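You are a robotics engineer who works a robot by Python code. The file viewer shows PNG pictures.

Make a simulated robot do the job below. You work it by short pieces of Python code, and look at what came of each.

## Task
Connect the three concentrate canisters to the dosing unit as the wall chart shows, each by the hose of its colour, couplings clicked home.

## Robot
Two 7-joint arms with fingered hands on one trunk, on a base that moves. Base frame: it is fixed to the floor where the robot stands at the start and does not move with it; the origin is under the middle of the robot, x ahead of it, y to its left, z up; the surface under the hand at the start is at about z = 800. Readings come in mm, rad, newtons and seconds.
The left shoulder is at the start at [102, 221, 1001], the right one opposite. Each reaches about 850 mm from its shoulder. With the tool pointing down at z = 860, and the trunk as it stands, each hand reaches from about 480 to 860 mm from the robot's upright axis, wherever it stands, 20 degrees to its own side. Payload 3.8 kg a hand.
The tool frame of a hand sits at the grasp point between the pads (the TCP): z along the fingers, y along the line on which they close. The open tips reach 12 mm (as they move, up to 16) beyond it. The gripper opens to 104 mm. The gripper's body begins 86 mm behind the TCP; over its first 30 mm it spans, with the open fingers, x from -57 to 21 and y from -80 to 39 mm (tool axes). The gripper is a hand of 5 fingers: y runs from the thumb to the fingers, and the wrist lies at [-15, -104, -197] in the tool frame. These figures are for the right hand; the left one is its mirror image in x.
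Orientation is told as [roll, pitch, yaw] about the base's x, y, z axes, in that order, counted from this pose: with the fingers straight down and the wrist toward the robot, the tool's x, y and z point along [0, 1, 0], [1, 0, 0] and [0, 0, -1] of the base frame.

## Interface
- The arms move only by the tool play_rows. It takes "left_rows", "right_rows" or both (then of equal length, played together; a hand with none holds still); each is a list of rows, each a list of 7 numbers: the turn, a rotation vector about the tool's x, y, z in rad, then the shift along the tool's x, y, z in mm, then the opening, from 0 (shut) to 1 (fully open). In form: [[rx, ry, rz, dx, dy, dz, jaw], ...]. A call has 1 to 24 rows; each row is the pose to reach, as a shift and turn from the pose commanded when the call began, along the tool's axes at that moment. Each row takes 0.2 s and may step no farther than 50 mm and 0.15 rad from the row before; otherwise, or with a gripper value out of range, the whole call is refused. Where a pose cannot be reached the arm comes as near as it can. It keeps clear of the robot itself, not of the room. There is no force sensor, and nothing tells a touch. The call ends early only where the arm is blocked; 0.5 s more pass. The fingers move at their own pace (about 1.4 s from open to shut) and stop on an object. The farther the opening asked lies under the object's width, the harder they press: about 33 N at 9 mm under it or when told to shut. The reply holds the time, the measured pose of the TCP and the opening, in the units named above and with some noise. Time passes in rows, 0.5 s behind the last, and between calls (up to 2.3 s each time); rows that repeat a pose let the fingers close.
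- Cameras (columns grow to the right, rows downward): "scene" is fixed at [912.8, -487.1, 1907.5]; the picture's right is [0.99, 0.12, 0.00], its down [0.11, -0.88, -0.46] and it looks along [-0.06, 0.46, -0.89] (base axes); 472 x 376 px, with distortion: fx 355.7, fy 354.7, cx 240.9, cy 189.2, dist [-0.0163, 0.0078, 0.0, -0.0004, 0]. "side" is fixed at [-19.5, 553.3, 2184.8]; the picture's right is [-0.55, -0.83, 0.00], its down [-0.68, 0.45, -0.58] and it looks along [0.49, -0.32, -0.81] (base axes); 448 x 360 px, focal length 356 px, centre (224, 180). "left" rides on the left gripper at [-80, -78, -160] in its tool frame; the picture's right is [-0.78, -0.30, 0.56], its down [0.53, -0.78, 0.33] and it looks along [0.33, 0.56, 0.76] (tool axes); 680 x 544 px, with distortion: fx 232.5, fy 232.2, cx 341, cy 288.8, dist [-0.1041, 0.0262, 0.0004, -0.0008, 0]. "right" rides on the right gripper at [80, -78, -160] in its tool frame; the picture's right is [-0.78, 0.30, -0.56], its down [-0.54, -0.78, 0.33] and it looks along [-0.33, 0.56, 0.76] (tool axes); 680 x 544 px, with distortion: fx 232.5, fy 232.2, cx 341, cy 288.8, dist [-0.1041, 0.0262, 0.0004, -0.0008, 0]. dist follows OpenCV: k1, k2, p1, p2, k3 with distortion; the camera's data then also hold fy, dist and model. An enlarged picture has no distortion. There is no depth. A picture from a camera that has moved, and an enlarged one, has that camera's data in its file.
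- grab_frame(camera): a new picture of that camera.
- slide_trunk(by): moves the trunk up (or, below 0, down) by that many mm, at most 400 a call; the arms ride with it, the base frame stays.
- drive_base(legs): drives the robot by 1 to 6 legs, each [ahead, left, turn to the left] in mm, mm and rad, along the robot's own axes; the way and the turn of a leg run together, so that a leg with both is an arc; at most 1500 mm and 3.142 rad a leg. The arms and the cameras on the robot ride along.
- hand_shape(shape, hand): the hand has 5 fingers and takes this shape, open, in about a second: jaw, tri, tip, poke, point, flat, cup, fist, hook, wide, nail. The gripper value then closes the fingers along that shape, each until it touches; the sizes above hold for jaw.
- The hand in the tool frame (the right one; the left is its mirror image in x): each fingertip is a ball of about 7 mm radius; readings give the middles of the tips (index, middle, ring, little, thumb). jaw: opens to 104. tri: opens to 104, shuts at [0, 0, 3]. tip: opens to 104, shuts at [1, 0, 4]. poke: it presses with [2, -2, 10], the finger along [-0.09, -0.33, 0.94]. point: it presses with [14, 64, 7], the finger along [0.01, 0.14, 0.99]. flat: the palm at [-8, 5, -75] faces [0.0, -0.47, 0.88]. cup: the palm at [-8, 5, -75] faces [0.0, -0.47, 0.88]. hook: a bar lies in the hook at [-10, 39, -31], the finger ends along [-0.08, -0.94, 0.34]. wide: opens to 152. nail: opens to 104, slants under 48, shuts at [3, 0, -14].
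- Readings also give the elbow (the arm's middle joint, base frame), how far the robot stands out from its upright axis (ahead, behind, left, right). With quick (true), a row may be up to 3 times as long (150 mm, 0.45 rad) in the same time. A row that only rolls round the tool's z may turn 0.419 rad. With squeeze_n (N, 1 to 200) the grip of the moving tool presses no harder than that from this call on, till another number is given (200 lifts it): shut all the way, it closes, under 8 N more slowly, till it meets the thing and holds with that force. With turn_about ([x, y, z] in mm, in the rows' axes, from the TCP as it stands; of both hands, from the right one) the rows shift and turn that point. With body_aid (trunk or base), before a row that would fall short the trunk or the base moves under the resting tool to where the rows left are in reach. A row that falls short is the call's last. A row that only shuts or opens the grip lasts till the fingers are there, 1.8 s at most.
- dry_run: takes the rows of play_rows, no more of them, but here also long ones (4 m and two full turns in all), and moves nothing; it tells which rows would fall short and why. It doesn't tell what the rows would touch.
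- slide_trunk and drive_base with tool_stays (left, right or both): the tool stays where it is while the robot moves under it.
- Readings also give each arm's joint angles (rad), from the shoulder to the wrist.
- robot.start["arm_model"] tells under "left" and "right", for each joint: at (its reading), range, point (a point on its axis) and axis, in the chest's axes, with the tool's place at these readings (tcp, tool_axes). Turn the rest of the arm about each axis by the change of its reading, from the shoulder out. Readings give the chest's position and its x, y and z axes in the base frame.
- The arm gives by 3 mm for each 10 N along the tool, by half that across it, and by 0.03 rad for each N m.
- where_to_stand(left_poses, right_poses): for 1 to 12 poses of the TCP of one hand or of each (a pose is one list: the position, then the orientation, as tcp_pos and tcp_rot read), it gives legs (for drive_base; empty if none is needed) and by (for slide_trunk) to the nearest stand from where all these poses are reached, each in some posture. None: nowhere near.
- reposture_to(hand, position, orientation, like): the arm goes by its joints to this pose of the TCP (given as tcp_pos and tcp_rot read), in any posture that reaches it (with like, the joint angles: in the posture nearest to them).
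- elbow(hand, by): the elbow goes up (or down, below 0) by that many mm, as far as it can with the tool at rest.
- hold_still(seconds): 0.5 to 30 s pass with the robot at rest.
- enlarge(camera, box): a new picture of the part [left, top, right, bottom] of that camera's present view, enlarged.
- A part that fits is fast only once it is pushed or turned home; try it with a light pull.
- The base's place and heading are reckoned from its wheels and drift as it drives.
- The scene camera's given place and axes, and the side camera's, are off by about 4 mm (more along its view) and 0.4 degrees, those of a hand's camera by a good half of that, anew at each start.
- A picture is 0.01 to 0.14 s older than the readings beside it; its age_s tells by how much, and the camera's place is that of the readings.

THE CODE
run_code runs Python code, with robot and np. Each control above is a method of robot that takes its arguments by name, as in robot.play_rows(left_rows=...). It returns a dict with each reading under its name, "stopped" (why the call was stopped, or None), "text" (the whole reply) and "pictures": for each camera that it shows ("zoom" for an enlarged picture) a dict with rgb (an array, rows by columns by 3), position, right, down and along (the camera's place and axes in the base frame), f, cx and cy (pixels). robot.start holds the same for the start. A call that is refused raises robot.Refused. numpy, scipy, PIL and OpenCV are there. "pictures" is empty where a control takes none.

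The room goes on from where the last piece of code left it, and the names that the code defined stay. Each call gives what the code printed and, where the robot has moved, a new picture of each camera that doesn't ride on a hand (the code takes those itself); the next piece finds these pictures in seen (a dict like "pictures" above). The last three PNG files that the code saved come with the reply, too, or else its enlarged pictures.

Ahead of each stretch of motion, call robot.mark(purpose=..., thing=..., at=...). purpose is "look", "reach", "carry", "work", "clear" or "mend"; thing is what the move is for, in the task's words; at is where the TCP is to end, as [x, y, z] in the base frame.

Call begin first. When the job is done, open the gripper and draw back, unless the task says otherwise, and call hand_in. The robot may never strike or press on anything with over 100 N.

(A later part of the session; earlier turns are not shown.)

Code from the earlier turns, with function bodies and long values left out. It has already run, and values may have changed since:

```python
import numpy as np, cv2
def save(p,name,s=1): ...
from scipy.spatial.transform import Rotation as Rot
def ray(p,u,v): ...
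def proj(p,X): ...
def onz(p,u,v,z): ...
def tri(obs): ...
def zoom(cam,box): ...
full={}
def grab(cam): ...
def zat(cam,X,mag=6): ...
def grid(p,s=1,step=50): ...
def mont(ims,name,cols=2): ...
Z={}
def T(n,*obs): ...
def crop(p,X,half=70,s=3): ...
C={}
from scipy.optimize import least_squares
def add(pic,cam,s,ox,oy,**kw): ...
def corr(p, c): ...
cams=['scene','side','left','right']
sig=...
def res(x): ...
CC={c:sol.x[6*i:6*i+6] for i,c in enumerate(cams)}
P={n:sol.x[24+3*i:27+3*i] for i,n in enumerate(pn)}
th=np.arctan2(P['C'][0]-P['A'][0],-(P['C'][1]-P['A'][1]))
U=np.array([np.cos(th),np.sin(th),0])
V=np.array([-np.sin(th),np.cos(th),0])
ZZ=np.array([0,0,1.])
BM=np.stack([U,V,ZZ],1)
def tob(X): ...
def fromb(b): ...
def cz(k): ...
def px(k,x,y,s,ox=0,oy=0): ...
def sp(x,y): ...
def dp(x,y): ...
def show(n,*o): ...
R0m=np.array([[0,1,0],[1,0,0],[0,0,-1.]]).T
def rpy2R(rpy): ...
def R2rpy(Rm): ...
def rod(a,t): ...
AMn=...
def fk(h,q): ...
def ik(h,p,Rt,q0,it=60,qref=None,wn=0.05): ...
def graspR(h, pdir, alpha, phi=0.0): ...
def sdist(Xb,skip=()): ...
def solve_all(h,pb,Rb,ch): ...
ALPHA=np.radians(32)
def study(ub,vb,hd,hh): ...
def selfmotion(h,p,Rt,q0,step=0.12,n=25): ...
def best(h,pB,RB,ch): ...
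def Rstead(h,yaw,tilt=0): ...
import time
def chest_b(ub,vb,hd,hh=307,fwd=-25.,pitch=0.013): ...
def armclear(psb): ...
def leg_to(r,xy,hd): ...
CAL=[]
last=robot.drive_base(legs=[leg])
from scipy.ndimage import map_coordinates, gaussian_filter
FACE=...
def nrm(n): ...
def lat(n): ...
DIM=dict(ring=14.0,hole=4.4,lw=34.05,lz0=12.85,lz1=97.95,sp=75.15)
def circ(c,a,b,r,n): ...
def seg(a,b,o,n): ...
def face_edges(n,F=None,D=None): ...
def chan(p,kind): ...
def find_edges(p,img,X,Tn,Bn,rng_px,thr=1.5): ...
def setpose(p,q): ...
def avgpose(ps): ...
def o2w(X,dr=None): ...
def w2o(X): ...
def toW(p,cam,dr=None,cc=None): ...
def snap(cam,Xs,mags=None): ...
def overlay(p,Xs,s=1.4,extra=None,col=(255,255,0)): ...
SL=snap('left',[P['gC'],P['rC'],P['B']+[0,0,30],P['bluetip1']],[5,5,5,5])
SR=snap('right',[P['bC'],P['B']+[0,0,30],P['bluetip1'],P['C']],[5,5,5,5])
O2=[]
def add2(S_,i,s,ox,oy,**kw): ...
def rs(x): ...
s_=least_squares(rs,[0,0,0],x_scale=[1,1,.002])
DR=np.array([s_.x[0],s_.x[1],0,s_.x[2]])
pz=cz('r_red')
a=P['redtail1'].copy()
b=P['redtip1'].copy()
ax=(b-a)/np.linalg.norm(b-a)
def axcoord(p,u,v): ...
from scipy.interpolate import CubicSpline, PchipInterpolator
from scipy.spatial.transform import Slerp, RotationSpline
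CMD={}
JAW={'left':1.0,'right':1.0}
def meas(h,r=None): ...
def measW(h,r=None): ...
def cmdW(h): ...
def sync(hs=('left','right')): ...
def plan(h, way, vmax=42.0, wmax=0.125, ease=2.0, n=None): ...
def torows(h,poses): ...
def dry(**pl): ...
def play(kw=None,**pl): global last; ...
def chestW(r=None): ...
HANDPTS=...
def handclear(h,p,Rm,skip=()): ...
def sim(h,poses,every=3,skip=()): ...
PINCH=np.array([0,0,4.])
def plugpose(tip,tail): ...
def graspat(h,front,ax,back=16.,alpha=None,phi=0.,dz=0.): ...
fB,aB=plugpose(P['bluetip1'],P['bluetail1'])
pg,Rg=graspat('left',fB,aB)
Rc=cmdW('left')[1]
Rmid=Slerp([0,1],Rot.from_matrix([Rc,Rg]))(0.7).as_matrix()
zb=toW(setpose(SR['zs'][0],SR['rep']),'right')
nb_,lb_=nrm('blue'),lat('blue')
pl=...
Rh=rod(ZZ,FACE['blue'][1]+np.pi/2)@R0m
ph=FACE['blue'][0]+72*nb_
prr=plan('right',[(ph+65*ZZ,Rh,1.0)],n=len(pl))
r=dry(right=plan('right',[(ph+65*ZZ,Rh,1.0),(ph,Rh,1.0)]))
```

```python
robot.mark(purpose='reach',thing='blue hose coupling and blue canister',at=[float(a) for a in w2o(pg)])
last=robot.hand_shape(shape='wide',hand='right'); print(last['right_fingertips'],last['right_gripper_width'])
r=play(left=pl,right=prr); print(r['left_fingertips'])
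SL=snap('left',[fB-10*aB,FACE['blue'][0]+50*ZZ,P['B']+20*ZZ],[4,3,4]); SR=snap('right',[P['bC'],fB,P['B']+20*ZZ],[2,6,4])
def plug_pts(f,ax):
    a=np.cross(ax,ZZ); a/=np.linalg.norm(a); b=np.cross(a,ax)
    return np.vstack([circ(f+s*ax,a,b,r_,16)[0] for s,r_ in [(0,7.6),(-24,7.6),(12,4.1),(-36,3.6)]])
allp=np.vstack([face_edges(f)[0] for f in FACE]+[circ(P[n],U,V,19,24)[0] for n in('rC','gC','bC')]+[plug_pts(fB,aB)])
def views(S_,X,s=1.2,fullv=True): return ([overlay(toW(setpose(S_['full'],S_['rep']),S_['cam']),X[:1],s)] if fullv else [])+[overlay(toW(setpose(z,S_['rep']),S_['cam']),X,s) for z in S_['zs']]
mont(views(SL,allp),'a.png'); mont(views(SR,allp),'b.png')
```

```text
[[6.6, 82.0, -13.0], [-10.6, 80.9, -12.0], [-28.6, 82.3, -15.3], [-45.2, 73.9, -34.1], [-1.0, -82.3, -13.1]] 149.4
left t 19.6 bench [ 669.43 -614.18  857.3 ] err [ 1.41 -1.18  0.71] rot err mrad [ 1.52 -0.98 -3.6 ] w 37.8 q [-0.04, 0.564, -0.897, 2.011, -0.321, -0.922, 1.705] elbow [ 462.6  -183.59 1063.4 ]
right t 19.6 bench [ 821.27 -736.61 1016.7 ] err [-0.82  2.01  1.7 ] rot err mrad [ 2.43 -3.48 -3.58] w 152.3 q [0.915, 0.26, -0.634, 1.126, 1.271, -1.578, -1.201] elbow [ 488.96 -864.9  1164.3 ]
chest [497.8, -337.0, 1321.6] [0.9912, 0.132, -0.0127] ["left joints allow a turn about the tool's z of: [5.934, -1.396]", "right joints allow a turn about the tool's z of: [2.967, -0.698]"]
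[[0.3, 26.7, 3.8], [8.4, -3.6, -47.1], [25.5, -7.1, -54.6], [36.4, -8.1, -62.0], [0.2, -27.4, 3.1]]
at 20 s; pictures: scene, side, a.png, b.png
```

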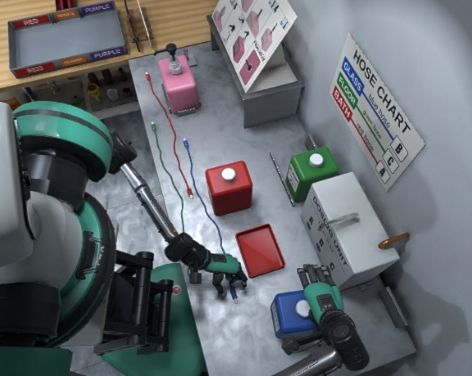

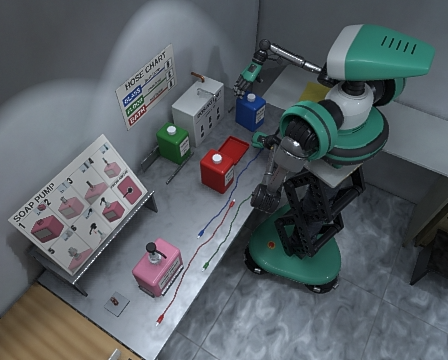

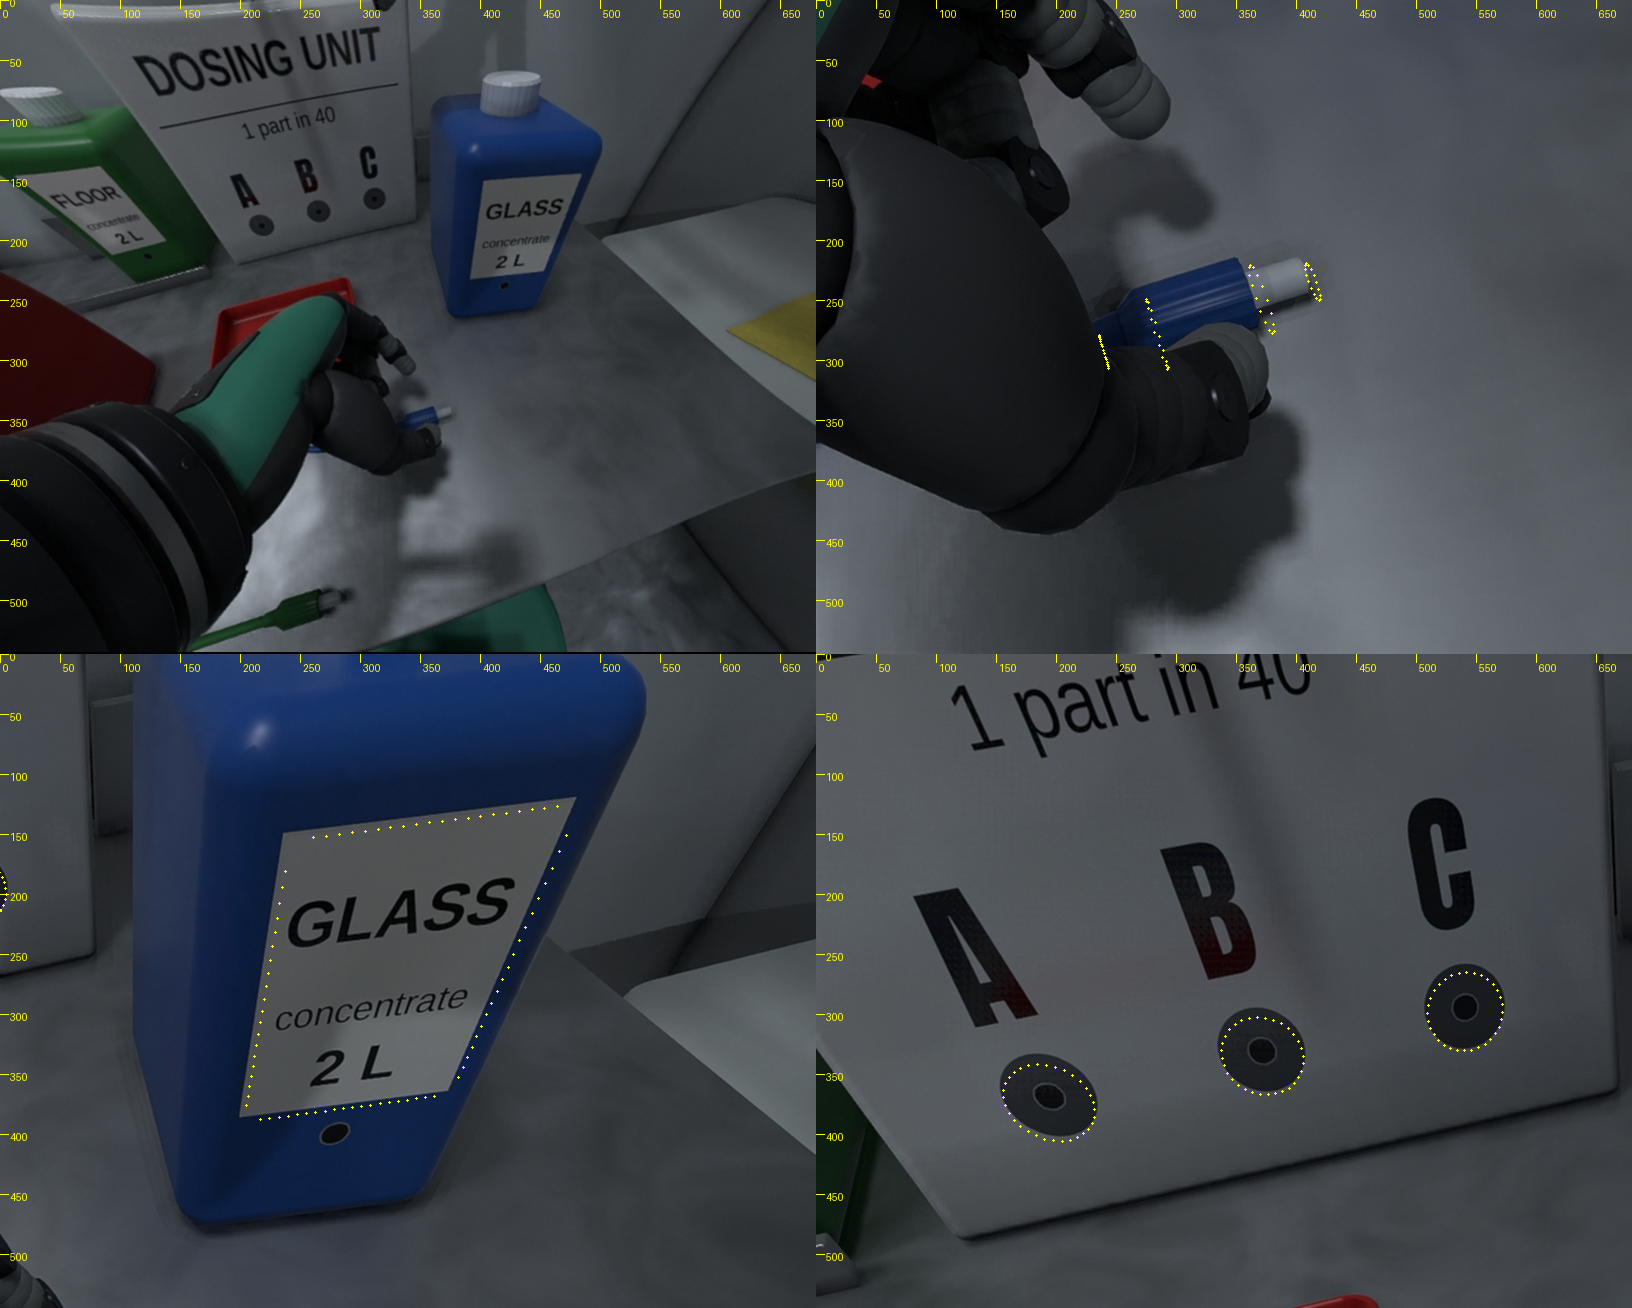

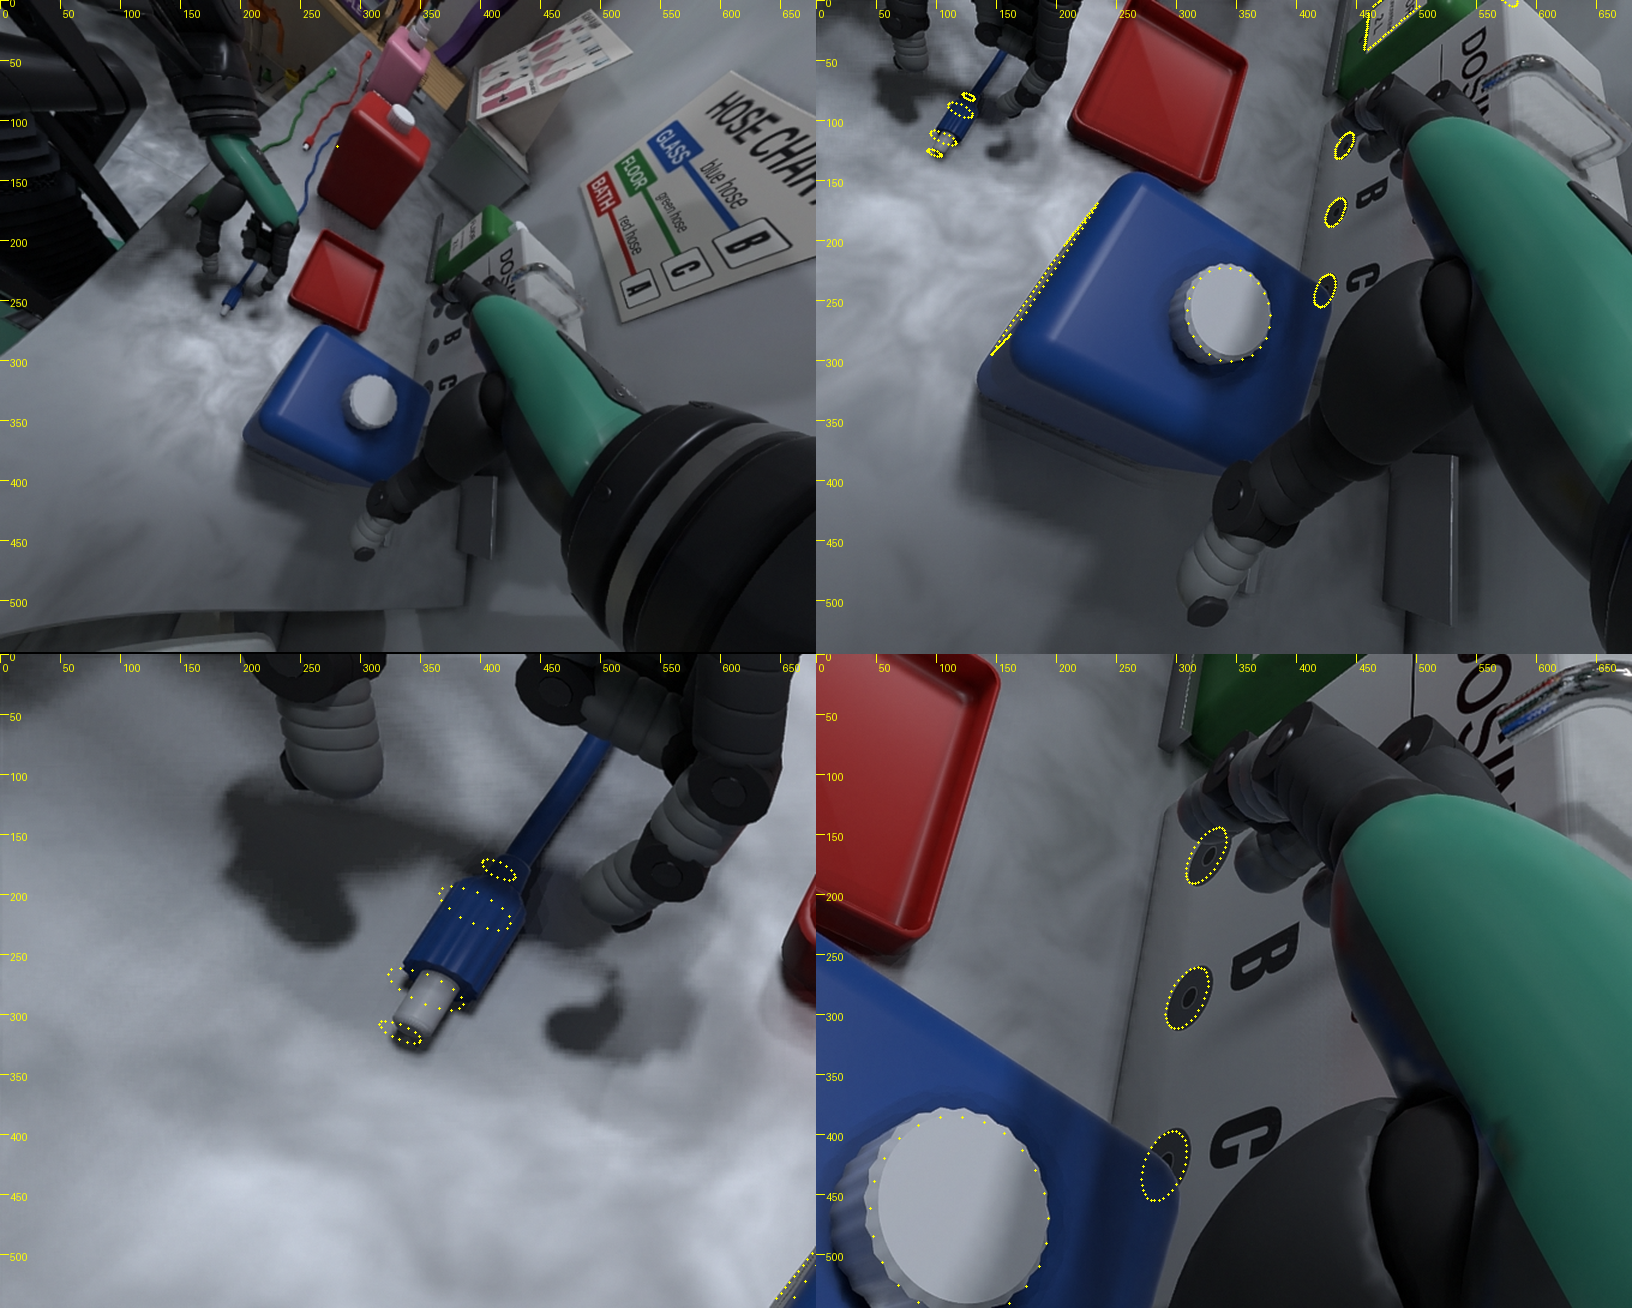

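```python
def chan(p,kind):
    key='_'+kind
    if key not in p:
        f=p['rgb'].astype(np.float32); r_,g_,b_=f[...,0],f[...,1],f[...,2]
        g={'min':lambda:f.min(2),'lum':lambda:f.mean(2),'red':lambda:r_-(g_+b_)/2,'green':lambda:g_-(r_+b_)/2,'blue':lambda:b_-(r_+g_)/2}[kind]()
        p[key]=gaussian_filter(g,0.8)
    return p[key]
PL=dict(R=7.6,L=24.,r=4.1,S=14.,rc=2.5)
def plug_edges(f,a,o,flag,D=None):
    # returns X, tangent, direction to the 'high' side, kind(0 colour,1 stem), s ; flag: camera ahead of the sleeve's front
    D=D or PL; w=(f-o)-((f-o)@a)*a; d=np.linalg.norm(w); e=w/d; n=np.cross(a,e); X=[];T_=[];B=[];K=[]
    def put(x,t,b,k): X.append(x);T_.append(t);B.append(b);K.append(k)
    for sg in(1,-1):
        for s in np.linspace(-D['L']+2,-1.5,12):
            r=D['R']; put(f+s*a+r*(-r/d*e+sg*np.sqrt(1-r*r/d/d)*n),a,-sg*n,0)
        for s in np.linspace(3,D['S']-D['rc']-.5,6):
            r=D['r']; put(f+s*a+r*(-r/d*e+sg*np.sqrt(1-r*r/d/d)*n),a,-sg*n,1)
        for s in np.linspace(-35,-30,3): put(f+s*a+sg*(3.5+(s+36)*.09)*n,a,-sg*n,2)
    for t in np.linspace(-1.2,1.2,13):
        if not flag: m=-np.cos(t)*e+np.sin(t)*n; put(f+D['R']*m,np.cross(a,m),-a,0)
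        elif abs(t)>.7: m=np.cos(t)*e+np.sin(t)*n; put(f+D['R']*m,np.cross(a,m),-a,0)
        else: m=-np.cos(t*1.6)*e+np.sin(t*1.6)*n; put(f+D['r']*m,np.cross(a,m),-a,0)
    c=f+(D['S']-D['rc'])*a; vr=(c-o)/np.linalg.norm(c-o); ap=a-(a@vr)*vr; ap/=np.linalg.norm(ap)
    for t in np.linspace(-1.1,1.1,7):
        m=np.cos(t)*ap+np.sin(t)*n; mp=m-(m@a)*a; put(c+(D['r']-D['rc'])*mp/(np.linalg.norm(mp)+.15)+D['rc']*m,np.cross(vr,m),-m,1)
    return np.array(X),np.array(T_),np.array(B),np.array(K)
def dirv(yaw,pit): return np.array([np.cos(yaw)*np.cos(pit),np.sin(yaw)*np.cos(pit),np.sin(pit)])
def scale_at(p,X): return ((X-p['position'])@p['along'])/p['f']
def match_plug(p,f,a,col,rmm):
    flag=(p['position']-f)@a>0; X,T_,B,K=plug_edges(f,a,p['position'],flag); rp=max(2.5,rmm/scale_at(p,f))
    u0,n0,k0=find_edges(p,chan(p,col),X,T_,B,rp,2.0); u1,n1,k1=find_edges(p,chan(p,'min'),X,T_,B,rp,1.5)
    m=(K==1); return flag,np.where(m[:,None],u1,u0),n0,np.where(m,k1,k0)
def match_face(p,n,rmm,F=None):
    X,T_,B=face_edges(n,F); rp=max(2.5,rmm/max(scale_at(p,(F or FACE[n])[0]),.05))
    return find_edges(p,chan(p,'min'),X,T_,B,rp,2.0)
VIEWS=[]
def addview(cam,rep,stand,items): VIEWS.append(dict(cam=cam,rep=rep,stand=stand,items=items,e=np.zeros(6)))
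addview('scene',full['scene'],None,[(Z['s_unit'],'unit'),(Z['s_unit2'],'unit'),(Z['s_green'],'green'),(Z['s_blue'],'blue'),(C['bluetip1','scene'],'plugB1'),(C['redtip1','scene'],'plugR1'),(C['greentip1','scene'],'plugG1'),(C['greentip2','scene'],'plugG2')])
addview('side',full['side'],None,[(Z['d_unit'],'unit'),(Z['d_green'],'green'),(Z['d_red'],'red'),(Z['d_blue'],'blue'),(C['bluetip1','side'],'plugB1'),(C['redtip1','side'],'plugR1'),(C['greentip2','side'],'plugG2')])
addview('right',avgpose([Z['r_unit']]),0,[(Z['r_unit'],'unit'),(Z['r_redf'],'red'),(Z['r_blue'],'blue'),(Z['r_red'],'plugR1'),(C['greentip1','right'],'plugG1')])
addview('left',avgpose([Z['l_unit']]),0,[(Z['l_unit'],'unit'),(Z['l_unit'],'green'),(C['redtip1','left'],'plugR1'),(C['greentip2','left'],'plugG2')])
addview('left',avgpose([CAL[0][2]]),0,[(CAL[i][2],n) for i,n in enumerate(['unit','red','green','blue'])])
addview('right',avgpose([CAL[4][2]]),0,[(CAL[4+i][2],n) for i,n in enumerate(['unit','red','green'])]+[(CAL[5][2],'plugR1'),(CAL[7][2],'plugB1')])
zg=zat('left',P['gP']+45*ZZ,3)
addview('left',SL['rep'],1,[(SL['zs'][0],'plugB1'),(SL['zs'][1],'blue'),(SL['zs'][2],'unit'),(zg,'green')])
addview('right',SR['rep'],1,[(SR['zs'][1],'plugB1'),(SR['zs'][2],'unit')])
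PLUG={}
for k,n in dict(plugB1='blue%s1',plugR1='red%s1',plugG1='green%s1',plugG2='green%s2').items():
    f,a=plugpose(P[n%'tip'],P[n%'tail']); PLUG[k]=np.r_[f,np.arctan2(a[1],a[0]),0.]
COL={'B':'blue','R':'red','G':'green'}
DRS={0:np.zeros(4),1:DR.copy()}
def vpose(v,cc=None,dr=None,e=None):
    cam=v['cam']; cc=CC[cam] if cc is None else cc; e=v['e'] if e is None else e
    q={k:v['rep'][k] for k in('position','right','down','along')}
    return toW(q,cam,(DRS[v['stand']] if dr is None else dr) if v['stand'] is not None else np.zeros(4),cc+e)
def calib(rmms,views=None,fixgeo=False,verbose=True):
    global DR
    views=views or VIEWS; st=[s for s in DRS if s>0 and any(v['stand']==s for v in views)]; fk_=list(FACE); pk=[k for k in PLUG if any(n==k for v in views for _,n in v['items'])]
    def pack(): return np.concatenate([CC[c] for c in cams]+[DRS[s] for s in st]+[np.r_[FACE[n][0],FACE[n][1]] for n in fk_]+[PLUG[k] for k in pk]+[[DIM['ring'],DIM['lw'],DIM['lz0'],DIM['lz1'],DIM['sp'],PL['R'],PL['r'],PL['S']]]+[v['e'] for v in views])
    def unpack(x):
        i=0
        for c in cams: CC[c]=x[i:i+6].copy(); i+=6
        for s in st: DRS[s]=x[i:i+4].copy(); i+=4
        for n in fk_: FACE[n]=[x[i:i+3].copy(),x[i+3]]; i+=4
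        for k in pk: PLUG[k]=x[i:i+5].copy(); i+=5
        DIM['ring'],DIM['lw'],DIM['lz0'],DIM['lz1'],DIM['sp'],PL['R'],PL['r'],PL['S']=x[i:i+8]; i+=8
        for v in views: v['e']=x[i:i+6].copy(); i+=6
    for rmm in rmms:
        M=[]
        for v in views:
            q=vpose(v)
            for pic,n in v['items']:
                chan(pic,'min'); 
                if n.startswith('plug'): chan(pic,COL[n[4]])
                p=setpose(pic,q)
                if n.startswith('plug'): x=PLUG[n]; fl,uv,nn,ok=match_plug(p,x[:3],dirv(*x[3:]),COL[n[4]],rmm); sc=scale_at(p,x[:3])
                else: fl=None; uv,nn,ok=match_face(p,n,rmm); sc=scale_at(p,FACE[n][0])
                M.append((v,{k:pic[k] for k in pic if k in('f','fy','cx','cy','dist')},n,fl,uv[ok],nn[ok],ok,sc))
        def resid(x,split=False):
            unpack(x); r=[]; Q={id(v):vpose(v) for v in views}; FE={n:face_edges(n)[0] for n in fk_}
            for v,pic,n,fl,uv,nn,ok,sc in M:
                p=setpose(pic,Q[id(v)])
                X=plug_edges(PLUG[n][:3],dirv(*PLUG[n][3:]),p['position'],fl)[0] if fl is not None else FE[n]
                d=((np.atleast_2d(proj(p,X))[ok]-uv)*nn).sum(1)/np.hypot(0.5,0.08/sc)
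                r.append(d if split else 0.4*np.sign(d)*np.sqrt(2*np.log1p(d*d/2)*(1 if rmm<2 else 1)) if rmm<2 else 0.4*np.sign(d)*np.sqrt(2*(np.sqrt(1+d*d)-1)))
            if split: return r
            for c in cams: r.append(CC[c]/sig[c])
            for s in st: r.append(DRS[s]/[20,20,.3,.03])
            for v in views: r.append(v['e']/([.6,.6,.6,.0015,.0015,.0015] if v['stand'] is not None else [.01]*3+[1e-5]*3))
            z=np.array([FACE[n][0][2] for n in fk_]); r.append((z-z.mean())/.15); r.append([(DIM['lz0']-12.85)/.1])
            for k in pk: r.append([(PLUG[k][2]-(z.mean()-42.4))/.5,PLUG[k][4]/.01])
            return np.concatenate(r)
        x=pack(); 
        for it in range(3):
            r0=resid(x); J=np.stack([(resid(x+1e-5*np.eye(len(x))[i])-r0)/1e-5 for i in range(len(x))],1)
            H=J.T@J; dx=-np.linalg.solve(H+1e-6*np.eye(len(x)),J.T@r0)
            for stp in (1,.5,.25):
                if np.sum(resid(x+stp*dx)**2)<np.sum(r0**2): x=x+stp*dx; break
        rs_=resid(x,True)
    DR=DRS[max(DRS)].copy()
    if verbose:
        for c in cams: print(c,CC[c][:3],np.degrees(CC[c][3:]))
        print('DR',{s:DRS[s]*[1,1,1,1000] for s in DRS}); print({k:round(v,2) for k,v in {**DIM,**PL}.items()})
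        for n in fk_: print(n,tob(FACE[n][0]),round(np.degrees(FACE[n][1]-th),2))
        for k in pk: print(k,tob(PLUG[k][:3]),np.degrees(PLUG[k][3:]-[th,0]))
        for v in views: print(v['cam'],v['stand'],v['e'][:3],v['e'][3:]*1000,[(m[2],len(d),round(float(np.median(np.abs(d))),1)) for m,d in zip(M,rs_) if m[0] is v and len(d)])
t0=time.time(); calib([4,2.5,1.5,1.0]); print(time.time()-t0)
```

```text
scene [-7.63 -0.31  1.31] [0.09 0.55 0.38]
side [ -3.93   3.09 -10.11] [0.19 0.21 0.14]
left [-1.29  0.61  0.94] [-0.1   0.05  0.05]
right [2.52 0.81 1.11] [-0.12  0.01 -0.03]
DR {0: array([0., 0., 0., 0.]), 1: array([ 0.4 , -5.17, -0.02,  1.19])}
{'ring': np.float64(15.03), 'hole': 4.4, 'lw': np.float64(34.25), 'lz0': np.float64(12.8), 'lz1': np.float64(98.26), 'sp': np.float64(75.42), 'R': np.float64(7.67), 'L': 24.0, 'r': np.float64(3.8), 'S': np.float64(14.2), 'rc': 2.5}
red [ 686.52 -310.23  850.53] -1.9
blue [ 749.76 -728.04  850.62] -10.11
green [ 956.93 -347.65  850.7 ] -0.23
unit [ 956.6  -573.78  850.65] -0.16
plugB1 [ 667.13 -631.31  808.78] [-89.94   0.01]
plugR1 [ 630.13 -253.21  808.49] [-87.27   0.09]
plugG1 [ 567.93 -518.45  808.41] [-90.29   0.17]
plugG2 [569.99  83.2  808.4 ] [90.03 -0.02]
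scene None [-0. -0.  0.] [0. 0. 0.] [('unit', 71, 0.1), ('unit', 64, 0.2), ('green', 80, 0.1), ('blue', 80, 0.2), ('plugB1', 59, 0.8), ('plugR1', 55, 0.5), ('plugG1', 60, 1.0), ('plugG2', 60, 0.4)]
side None [-0.  0. -0.] [0. 0. 0.] [('unit', 96, 0.2), ('green', 80, 0.2), ('red', 80, 0.3), ('blue', 80, 0.3), ('plugB1', 60, 0.5), ('plugR1', 62, 0.7), ('plugG2', 57, 1.1)]
right 0 [-0.04 -0.47 -0.31] [-0.63 -0.77  0.22] [('unit', 96, 0.2), ('red', 80, 0.3), ('blue', 80, 0.2), ('plugR1', 62, 0.5), ('plugG1', 59, 0.7)]
left 0 [ 0.59 -0.72  0.2 ] [-0.07  0.61 -0.43] [('unit', 76, 0.2), ('green', 80, 0.1), ('plugR1', 60, 0.7), ('plugG2', 62, 0.7)]
left 0 [-0.63  0.49 -0.24] [ 0.57 -1.51  0.37] [('unit', 96, 0.1), ('red', 80, 0.1), ('green', 80, 0.2), ('blue', 80, 0.1)]
right 0 [0.13 0.4  0.51] [ 0.   -0.21  0.85] [('unit', 96, 0.2), ('red', 80, 0.2), ('green', 80, 0.2), ('plugR1', 62, 0.4), ('plugB1', 61, 0.3)]
left 1 [-0.11  0.3   0.09] [-0.94  1.1   0.28] [('plugB1', 48, 0.7), ('blue', 80, 0.1), ('unit', 96, 0.2), ('green', 80, 0.2)]
right 1 [ 0.19  0.16 -0.14] [ 0.11  1.02 -1.19] [('plugB1', 57, 0.7), ('unit', 74, 0.2)]
65.36113429069519
at 20 s; pictures: 106_zoom.png
```

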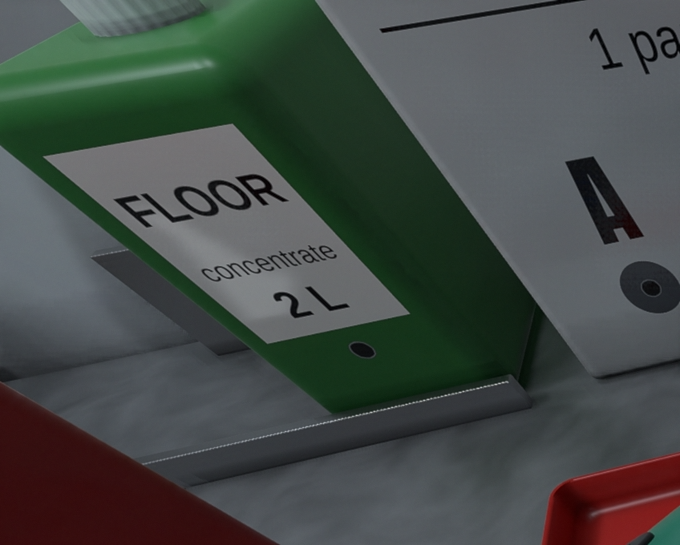

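```python
for n,cam,p,u,v in O2:
    o,d=ray(toW(p,cam),u,v); X={'A':FACE['unit'][0]+DIM['sp']*lat('unit'),'B':FACE['unit'][0],'C':FACE['unit'][0]-DIM['sp']*lat('unit')}.get(n)
    if X is not None: e=(X-o)-((X-o)@d)*d; print(n,cam,tob(e))
pL0=O2[0][2]; pL2=O2[7][2]; pR1=O2[10][2]; pR3=O2[12][2]
addview('left',avgpose([pL0]),1,[(pL0,'green'),(pL2,'unit')])
addview('right',avgpose([pR1]),1,[(pR1,'unit'),(pR3,'unit')])
import inspect
def calib(rmms,views=None,verbose=True,free_geo=True):
    global DR
    views=views or VIEWS; st=[s for s in DRS if s>0 and any(v['stand']==s for v in views)]; fk_=list(FACE); pk=[k for k in PLUG if any(n==k for v in views for _,n in v['items'])]
    def pack(): return np.concatenate([CC[c] for c in cams]+[DRS[s] for s in st]+[np.r_[FACE[n][0],FACE[n][1]] for n in fk_]+[PLUG[k] for k in pk]+[v['e'] for v in views])
    idx={}; i=0
    for key,m in [(('c',c),6) for c in cams]+[(('s',s),4) for s in st]+[(('o',n),4) for n in fk_]+[(('o',k),5) for k in pk]+[(('v',id(v)),6) for v in views]: idx[key]=np.arange(i,i+m); i+=m
    def unpack(x):
        for c in cams: CC[c]=x[idx['c',c]]
        for s in st: DRS[s]=x[idx['s',s]]
        for n in fk_: y=x[idx['o',n]]; FACE[n]=[y[:3],y[3]]
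        for k in pk: PLUG[k]=x[idx['o',k]]
        for v in views: v['e']=x[idx['v',id(v)]]
    def one(m,x):
        v,pic,n,fl,uv,nn,ok,sc=m; s=v['stand']
        p=setpose(pic,vpose(v,x[idx['c',v['cam']]],x[idx['s',s]] if s else np.zeros(4),x[idx['v',id(v)]])); y=x[idx['o',n]]
        X=plug_edges(y[:3],dirv(*y[3:]),p['position'],fl)[0] if fl is not None else face_edges(n,[y[:3],y[3]])[0]
        return ((np.atleast_2d(proj(p,X))[ok]-uv)*nn).sum(1)/np.hypot(0.5,0.08/sc)
    def prior(x):
        r=[x[idx['c',c]]/sig[c] for c in cams]+[x[idx['s',s]]/[20,20,.3,.03] for s in st]+[x[idx['v',id(v)]]/([.6,.6,.6,.0015,.0015,.0015] if v['stand'] is not None else [.01]*3+[1e-5]*3) for v in views]
        z=np.array([x[idx['o',n][2]] for n in fk_]); r.append((z-z.mean())/.15)
        for k in pk: y=x[idx['o',k]]; r.append([(y[2]-(z.mean()-42.3))/.4,y[4]/.01])
        return np.concatenate(r)
    x=pack(); N=len(x)
    for rmm in rmms:
        M=[]
        for v in views:
            q=vpose(v)
            for pic,n in v['items']:
                chan(pic,'min')
                if n.startswith('plug'): chan(pic,COL[n[4]])
                p=setpose(pic,q)
                if n.startswith('plug'): y=PLUG[n]; fl,uv,nn,ok=match_plug(p,y[:3],dirv(*y[3:]),COL[n[4]],rmm); sc=scale_at(p,y[:3])
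                else: fl=None; uv,nn,ok=match_face(p,n,rmm); sc=scale_at(p,FACE[n][0])
                if ok.sum()>5: M.append((v,{k:pic[k] for k in pic if k in('f','fy','cx','cy','dist')},n,fl,uv[ok],nn[ok],ok,sc))
        Js=[];Rs=[]
        for m in M:
            v=m[0]; r0=one(m,x); J=np.zeros((len(r0),N))
            for j in np.concatenate([idx['c',v['cam']],idx['o',m[2]]]+([idx['s',v['stand']]] if v['stand'] else [])):
                y=x.copy(); y[j]+=1e-5; J[:,j]=(one(m,y)-r0)/1e-5
            J[:,idx['v',id(v)]]=J[:,idx['c',v['cam']]]; Js.append(J); Rs.append(r0)
        J=np.vstack(Js); r0=np.concatenate(Rs); p0=prior(x); Jp=np.stack([(prior(x+1e-5*np.eye(N)[j])-p0)/1e-5 for j in range(N)],1)
        base=np.concatenate([np.full(len(r),.06 if m[3] is not None else .16) for m,r in zip(M,Rs)]); dx=np.zeros(N)
        for it in range(15):
            e=r0+J@dx; w=base/(1+(e/(max(1.,rmm*1.5)*(1 if it>4 else 4)))**2)
            H=J.T@(J*w[:,None])+Jp.T@Jp+1e-6*np.eye(N); dx=-np.linalg.solve(H,J.T@(w*r0)+Jp.T@p0)
        x=x+dx; unpack(x)
    DR=DRS[max(DRS)].copy(); sd=np.sqrt(np.diag(np.linalg.inv(H)))
    if verbose:
        for c in cams: print(c,CC[c][:3],np.degrees(CC[c][3:]),'sd',sd[idx['c',c]][:3])
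        for s in st: print('DR',s,DRS[s]*[1,1,1,1000],sd[idx['s',s]]*[1,1,1,1000])
        for n in fk_: print(n,tob(FACE[n][0]),round(np.degrees(FACE[n][1]-th),2))
        for k in pk: print(k,tob(PLUG[k][:3]),np.degrees(PLUG[k][3:]-[th,0]))
        for v in views: print(v['cam'],v['stand'],v['e'][:3],v['e'][3:]*1000,[(m[2],len(m[4]),round(float(np.median(np.abs(one(m,x)))),1)) for m in M if m[0] is v])
DIM.update(ring=14.97,lw=34.05,lz0=12.85,lz1=97.95,sp=75.0); PL.update(R=7.6,r=3.8,S=14.1)
t0=time.time(); calib([4,3,2,1.5,1.0,1.0]); print(time.time()-t0)
```

```text
A left [ 5.44 -0.23  1.12]
B left [ 4.73 -0.48  1.08]
A right [3.05 1.29 1.16]
B right [2.48 1.04 0.81]
C right [2.22 0.84 0.6 ]
scene [-6.32 -2.16  6.26] [0.08 0.42 0.23] sd [1.32 1.53 1.25]
side [ 0.38  1.46 -4.81] [ 0.14  0.06 -0.  ] sd [1.64 1.71 1.3 ]
left [ 0.36 -0.14  0.42] [-0.19 -0.03 -0.07] sd [0.79 0.85 1.08]
right [2.87 0.29 1.5 ] [-0.05 -0.1  -0.13] sd [0.92 0.74 0.96]
DR 1 [-0.08 -1.27  0.08  0.62] [0.92 1.04 0.27 1.23]
red [ 686.07 -309.24  852.18] -1.77
blue [ 750.4  -724.82  852.17] -9.96
green [ 955.35 -345.53  852.28] -0.06
unit [ 955.73 -570.56  852.27] 0.01
plugB1 [ 667.95 -628.96  810.21] [-89.74  -0.02]
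plugR1 [ 629.84 -252.67  810.14] [-87.06   0.  ]
plugG1 [ 568.81 -516.84  810.18] [-90.02   0.06]
plugG2 [568.87  82.14 810.11] [90.22 -0.03]
scene None [-0. -0.  0.] [0. 0. 0.] [('unit', 71, 0.1), ('unit', 64, 0.2), ('green', 80, 0.1), ('blue', 80, 0.2), ('plugB1', 59, 1.6), ('plugR1', 56, 0.3), ('plugG1', 60, 0.9), ('plugG2', 60, 0.6)]
side None [ 0.  0. -0.] [ 0.  0. -0.] [('unit', 96, 0.1), ('green', 80, 0.2), ('red', 80, 0.2), ('blue', 80, 0.2), ('plugB1', 60, 0.5), ('plugR1', 61, 0.6), ('plugG2', 59, 1.4)]
right 0 [ 0.09 -0.5  -0.78] [-0.26 -0.41 -0.68] [('unit', 96, 0.2), ('red', 80, 0.3), ('blue', 80, 0.1), ('plugR1', 62, 0.6), ('plugG1', 59, 0.8)]
left 0 [ 0.37 -0.59 -0.02] [-0.19  0.21 -0.43] [('unit', 76, 0.2), ('green', 80, 0.2), ('plugR1', 60, 0.8), ('plugG2', 62, 0.9)]
left 0 [-0.42  0.42  0.23] [-0.4  -1.35  0.36] [('unit', 96, 0.1), ('red', 80, 0.1), ('green', 80, 0.2), ('blue', 80, 0.1)]
right 0 [-0.08  0.59  1.04] [ 0.17 -0.29 -0.16] [('unit', 96, 0.2), ('red', 80, 0.2), ('green', 80, 0.2), ('plugR1', 62, 0.3), ('plugB1', 61, 0.6)]
left 1 [-0.04  0.13 -0.01] [-0.41 -0.06 -0.66] [('plugB1', 47, 0.4), ('blue', 80, 0.1), ('unit', 96, 0.1), ('green', 80, 0.2)]
right 1 [ 0.26  0.08 -0.03] [-0.25  0.61 -0.24] [('plugB1', 58, 1.1), ('unit', 73, 0.2)]
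left 1 [ 0.13  0.02 -0.19] [0.16 1.09 0.41] [('green', 24, 0.1), ('unit', 13, 2.7)]
right 1 [ 0.05 -0.13 -0.14] [ 0.13 -0.34  0.49] [('unit', 96, 0.1), ('unit', 64, 0.1)]
6.738331079483032
at 20 s; pictures: none, as the robot has not moved
```

```python
v=VIEWS[8]
def mpt(n):
    g=FACE['green'][0]; l=lat('green'); u_=FACE['unit'][0]
    return {'A':u_+75*lat('unit'),'B':u_,'gTL':g+34*l+97.9*ZZ,'gTR':g-34*l+97.9*ZZ,'gBL':g+34*l+12.9*ZZ,'gBR':g-34*l+12.9*ZZ}.get(n)
def f_(e):
    r=[]
    for n,cam,p,u,vv in O2:
        if cam=='left' and mpt(n) is not None: r+=list(proj(setpose(p,vpose(v,e=e)),mpt(n))-[u,vv])
    return np.r_[r,e/[.6,.6,.6,.0015,.0015,.0015]*.3]
print(f_(np.zeros(6))[:12]); v['e']=least_squares(f_,np.zeros(6),x_scale=[1,1,1,.002,.002,.002]).x; print(v['e']*[1,1,1,1e3,1e3,1e3])
calib([1.5,1.5,1.5,1.0,1.0])
def tipsW(h,r=None):
    p,Rm=measW(h,r); return p+np.array((r or last)[h+'_fingertips'])@Rm.T
def ball(p,c,r=7,n=28):
    d=c-p['position']; d/=np.linalg.norm(d); a=np.cross(d,p['right']); a/=np.linalg.norm(a); return circ(c,a,np.cross(d,a),r,n)[0]
def plugX(p,f,a): return plug_edges(f,a,p['position'],(p['position']-f)@a>0)[0]
t_=tipsW('left'); y=PLUG['plugB1']
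ims=[]
for pic,v in [(SL['zs'][0],VIEWS[6]),(SR['zs'][1],VIEWS[7])]:
    p=setpose(pic,vpose(v)); ims.append(overlay(p,np.vstack([ball(p,t_[0]),ball(p,t_[4]),plugX(p,y[:3],dirv(*y[3:]))]),1.4))
mont(ims,'a.png')
```

```text
[-4.52 -6.52 -5.8  -6.18 -5.49 -4.76 -4.27 -4.55 -5.95 -4.91 -5.1  -4.09]
[-0.67 -1.63  0.55  1.53 -2.29  0.19]
scene [-5.67 -2.53  6.59] [0.08 0.41 0.18] sd [1.31 1.52 1.22]
side [ 0.63  1.65 -4.78] [ 0.14  0.03 -0.04] sd [1.64 1.71 1.28]
left [0.36 0.04 0.68] [-0.19 -0.1  -0.13] sd [0.78 0.84 1.07]
right [2.64 0.02 1.58] [-0.02 -0.12 -0.18] sd [0.9  0.74 0.95]
DR 1 [ 1.02 -0.58  0.09  0.23] [0.89 1.03 0.27 1.14]
red [ 686.54 -308.87  852.07] -1.72
blue [ 751.25 -724.41  852.05] -9.9
green [ 955.85 -344.93  852.19] 0.01
unit [ 956.46 -569.97  852.16] 0.05
plugB1 [ 668.71 -628.63  810.12] [-89.73   0.01]
plugR1 [ 630.27 -252.35  810.01] [-87.01   0.01]
plugG1 [ 569.48 -516.61  810.06] [-89.97   0.07]
plugG2 [569.    82.39 810.  ] [90.27 -0.03]
scene None [-0. -0.  0.] [0. 0. 0.] [('unit', 71, 0.2), ('unit', 64, 0.2), ('green', 80, 0.1), ('blue', 80, 0.2), ('plugB1', 58, 1.7), ('plugR1', 57, 0.3), ('plugG1', 59, 0.9), ('plugG2', 60, 0.6)]
side None [ 0.  0. -0.] [ 0.  0. -0.] [('unit', 96, 0.2), ('green', 80, 0.2), ('red', 80, 0.2), ('blue', 80, 0.2), ('plugB1', 60, 0.5), ('plugR1', 61, 0.5), ('plugG2', 59, 1.5)]
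right 0 [ 0.11 -0.58 -0.73] [-0.14 -0.3  -0.49] [('unit', 96, 0.2), ('red', 80, 0.3), ('blue', 80, 0.1), ('plugR1', 62, 0.6), ('plugG1', 59, 0.8)]
left 0 [ 0.45 -0.51 -0.07] [-0.56  0.77 -0.09] [('unit', 76, 0.2), ('green', 80, 0.2), ('plugR1', 60, 0.8), ('plugG2', 62, 1.0)]
left 0 [-0.4   0.48  0.18] [-0.86 -0.56  0.68] [('unit', 96, 0.1), ('red', 80, 0.1), ('green', 80, 0.2), ('blue', 80, 0.1)]
right 0 [-0.07  0.52  1.08] [ 0.29 -0.14  0.02] [('unit', 96, 0.2), ('red', 80, 0.2), ('green', 80, 0.2), ('plugR1', 62, 0.3), ('plugB1', 61, 0.5)]
left 1 [ 0.11  0.42 -0.42] [-0.59  0.31 -0.72] [('plugB1', 47, 0.4), ('blue', 80, 0.1), ('unit', 96, 0.2), ('green', 80, 0.2)]
right 1 [ 0.26  0.04 -0.03] [-0.05  0.63 -0.43] [('plugB1', 62, 1.1), ('unit', 73, 0.2)]
left 1 [-0.12 -0.38  0.34] [ 1.2  -0.94 -0.45] [('green', 80, 0.1), ('unit', 90, 0.2)]
right 1 [-0.    0.02 -0.23] [-0.21 -0.72  0.1 ] [('unit', 96, 0.1), ('unit', 64, 0.1)]
at 20 s; pictures: a.png
```

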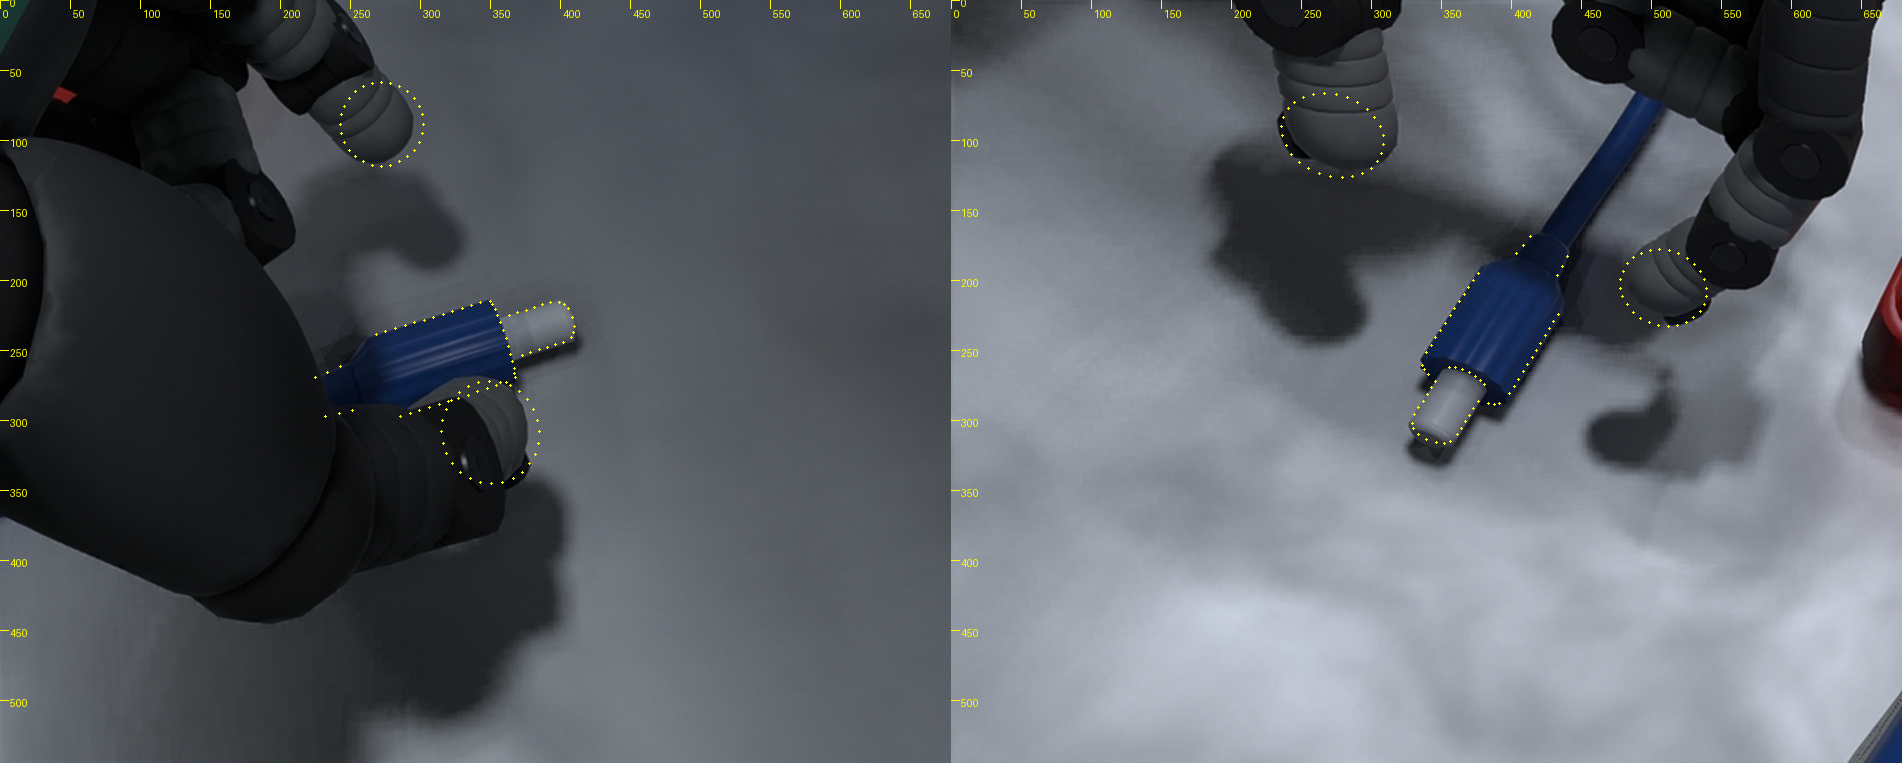

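```python
def canpts(n,w=50,d=130,h=120,rr=12):
    c=FACE[n][0]; a,l=nrm(n),lat(n); X=[]
    for t in np.linspace(rr,d-rr,12):
        for s in(-1,1): X+=[c+t*a+s*w*l+(h-rr)*ZZ, c+t*a+s*(w-rr)*l+h*ZZ]
    for t in np.linspace(-w+rr,w-rr,8):
        for s,s2 in((0,rr),(d,d-rr)): X+=[c+s*a+t*l+(h-rr)*ZZ,c+s2*a+t*l+h*ZZ]
    return np.array(X)
mont([overlay(setpose(Z['s_blue'],vpose(VIEWS[0])),canpts('blue'),1.8),overlay(setpose(SR['zs'][0],vpose(VIEWS[7])),canpts('blue'),1.3)],'a.png')
sync()
y=PLUG['plugB1']; fB,aB=y[:3].copy(),dirv(y[3],0)
pg,Rg=graspat('left',fB,aB,back=15,dz=-0.5)
Rh=rod(ZZ,FACE['blue'][1]+np.pi/2)@R0m; ph=FACE['blue'][0]+78*nrm('blue'); ph[2]=950
pl=plan('left',[(pg,Rg,.34)],n=5); prr=plan('right',[(ph,Rh,.85)],n=5)
print(tob(pg),tob(cmdW('left')[0]),[tob(p[0]).round(1) for p in pl]); r=dry(left=pl,right=prr)
```

```text
[ 668.63 -611.51  813.01] [ 668.31 -614.69  857.39] [array([ 668.3, -614.4,  853.7]), array([ 668.4, -613.6,  842.6]), array([ 668.5, -612.6,  827.8]), array([ 668.6, -611.8,  816.7]), array([ 668.6, -611.5,  813. ])]
dry: [5, 5] every row is in reach
left fingertips at the last pose, as now bent (base frame): [[887.0, -262.0, 810.0], [844.0, -244.0, 848.0], [834.0, -229.0, 846.0], [827.0, -217.0, 846.0], [838.0, -284.0, 810.0]]
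right fingertips at the last pose, as now bent (base frame): [[1034.0, -242.0, 963.0], [1051.0, -237.0, 961.0], [1067.0, -232.0, 965.0], [1086.0, -234.0, 985.0], [1084.0, -400.0, 964.0]]
at 20 s; pictures: scene, side, a.png
```

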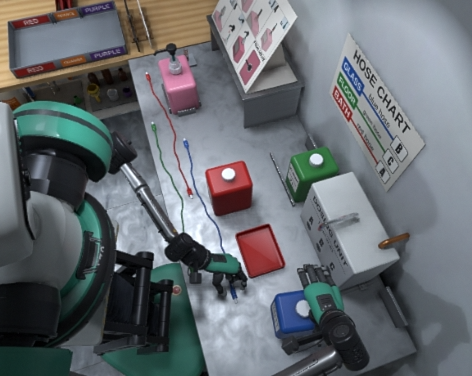

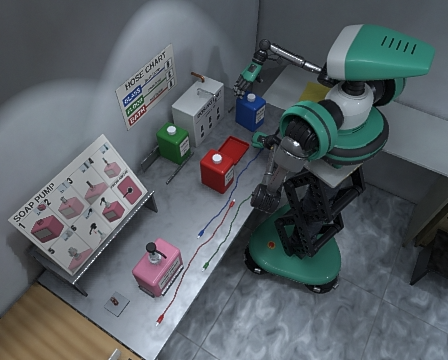

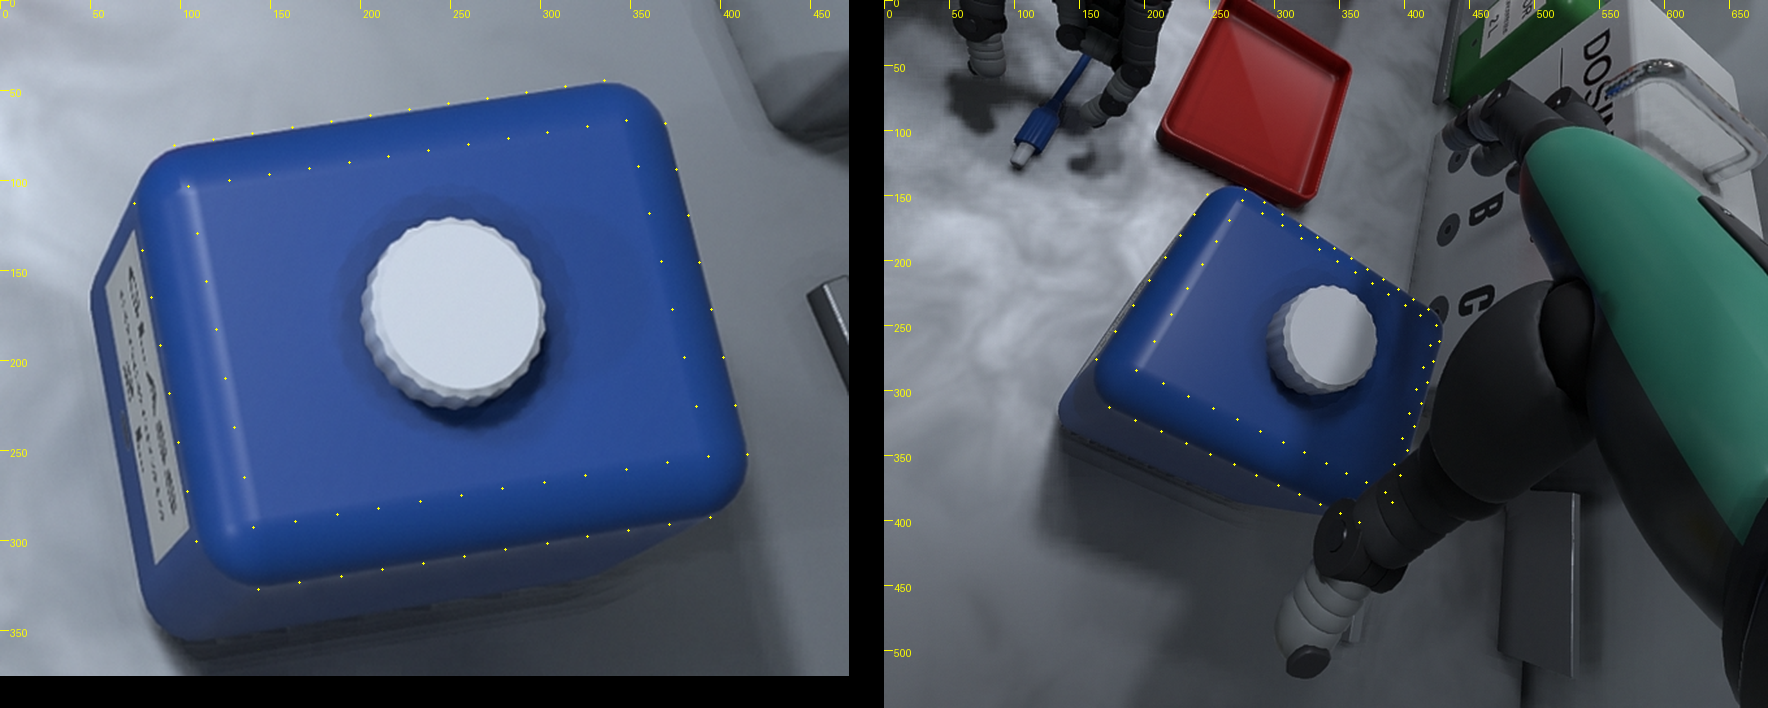

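```python
pl+= [(pg,Rg,.34),(pg,Rg,0.)]; prr+=[(ph,Rh,.85),(ph,Rh,.61)]
robot.mark(purpose='reach',thing='blue hose coupling and blue canister',at=[float(a) for a in w2o(pg)])
r=play(left=pl,right=prr); print(r['left_fingertips'],r['right_fingertips'])
SL=snap('left',[fB-8*aB,FACE['blue'][0]+50*ZZ,P['B']+20*ZZ],[6,3,4]); SR=snap('right',[P['bC'],fB],[2,6])
def vw(S_,i): return toW(setpose(S_['zs'][i] if i>=0 else S_['full'],S_['rep']),S_['cam'])
t_=tipsW('left'); ims=[]
for p in [vw(SL,0),vw(SR,1)]: ims.append(overlay(p,np.vstack([ball(p,t_[0]),ball(p,t_[4]),plugX(p,fB,aB)]),1.3))
ims+=[overlay(vw(SL,1),face_edges('blue')[0],1.3),overlay(vw(SR,0),canpts('blue'),1.3)]
mont(ims,'a.png')
```

```text
left t 22.4 bench [ 667.98 -609.46  813.39] err [-0.65  2.05  0.37] rot err mrad [ 2.51 -0.98  8.3 ] w 10.4 q [-0.065, 0.524, -0.892, 1.866, -0.394, -0.799, 1.754] elbow [ 444.85 -196.17 1057.99]
right t 22.4 bench [ 828.41 -740.01  949.59] err [ 0.33 -2.19 -0.41] rot err mrad [ 1.15  0.82 15.14] w 97.6 q [0.895, 0.202, -0.658, 0.925, 1.241, -1.478, -1.361] elbow [ 498.64 -849.13 1158.09]
chest [497.9, -337.1, 1321.6] [0.9912, 0.132, -0.0127] ["left joints allow a turn about the tool's z of: [5.76, -1.396]", "right joints allow a turn about the tool's z of: [3.491, -0.349]"]
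[[-1.0, 10.3, 4.1], [8.2, -3.6, -49.9], [24.8, -7.0, -56.2], [35.9, -7.3, -62.4], [0.3, -13.9, 2.5]] [[6.9, 61.3, 0.7], [-10.1, 56.2, 4.2], [-28.8, 56.2, -0.7], [-43.0, 56.5, -18.9], [0.3, -58.0, 2.7]]
at 22 s; pictures: scene, side, a.png
```

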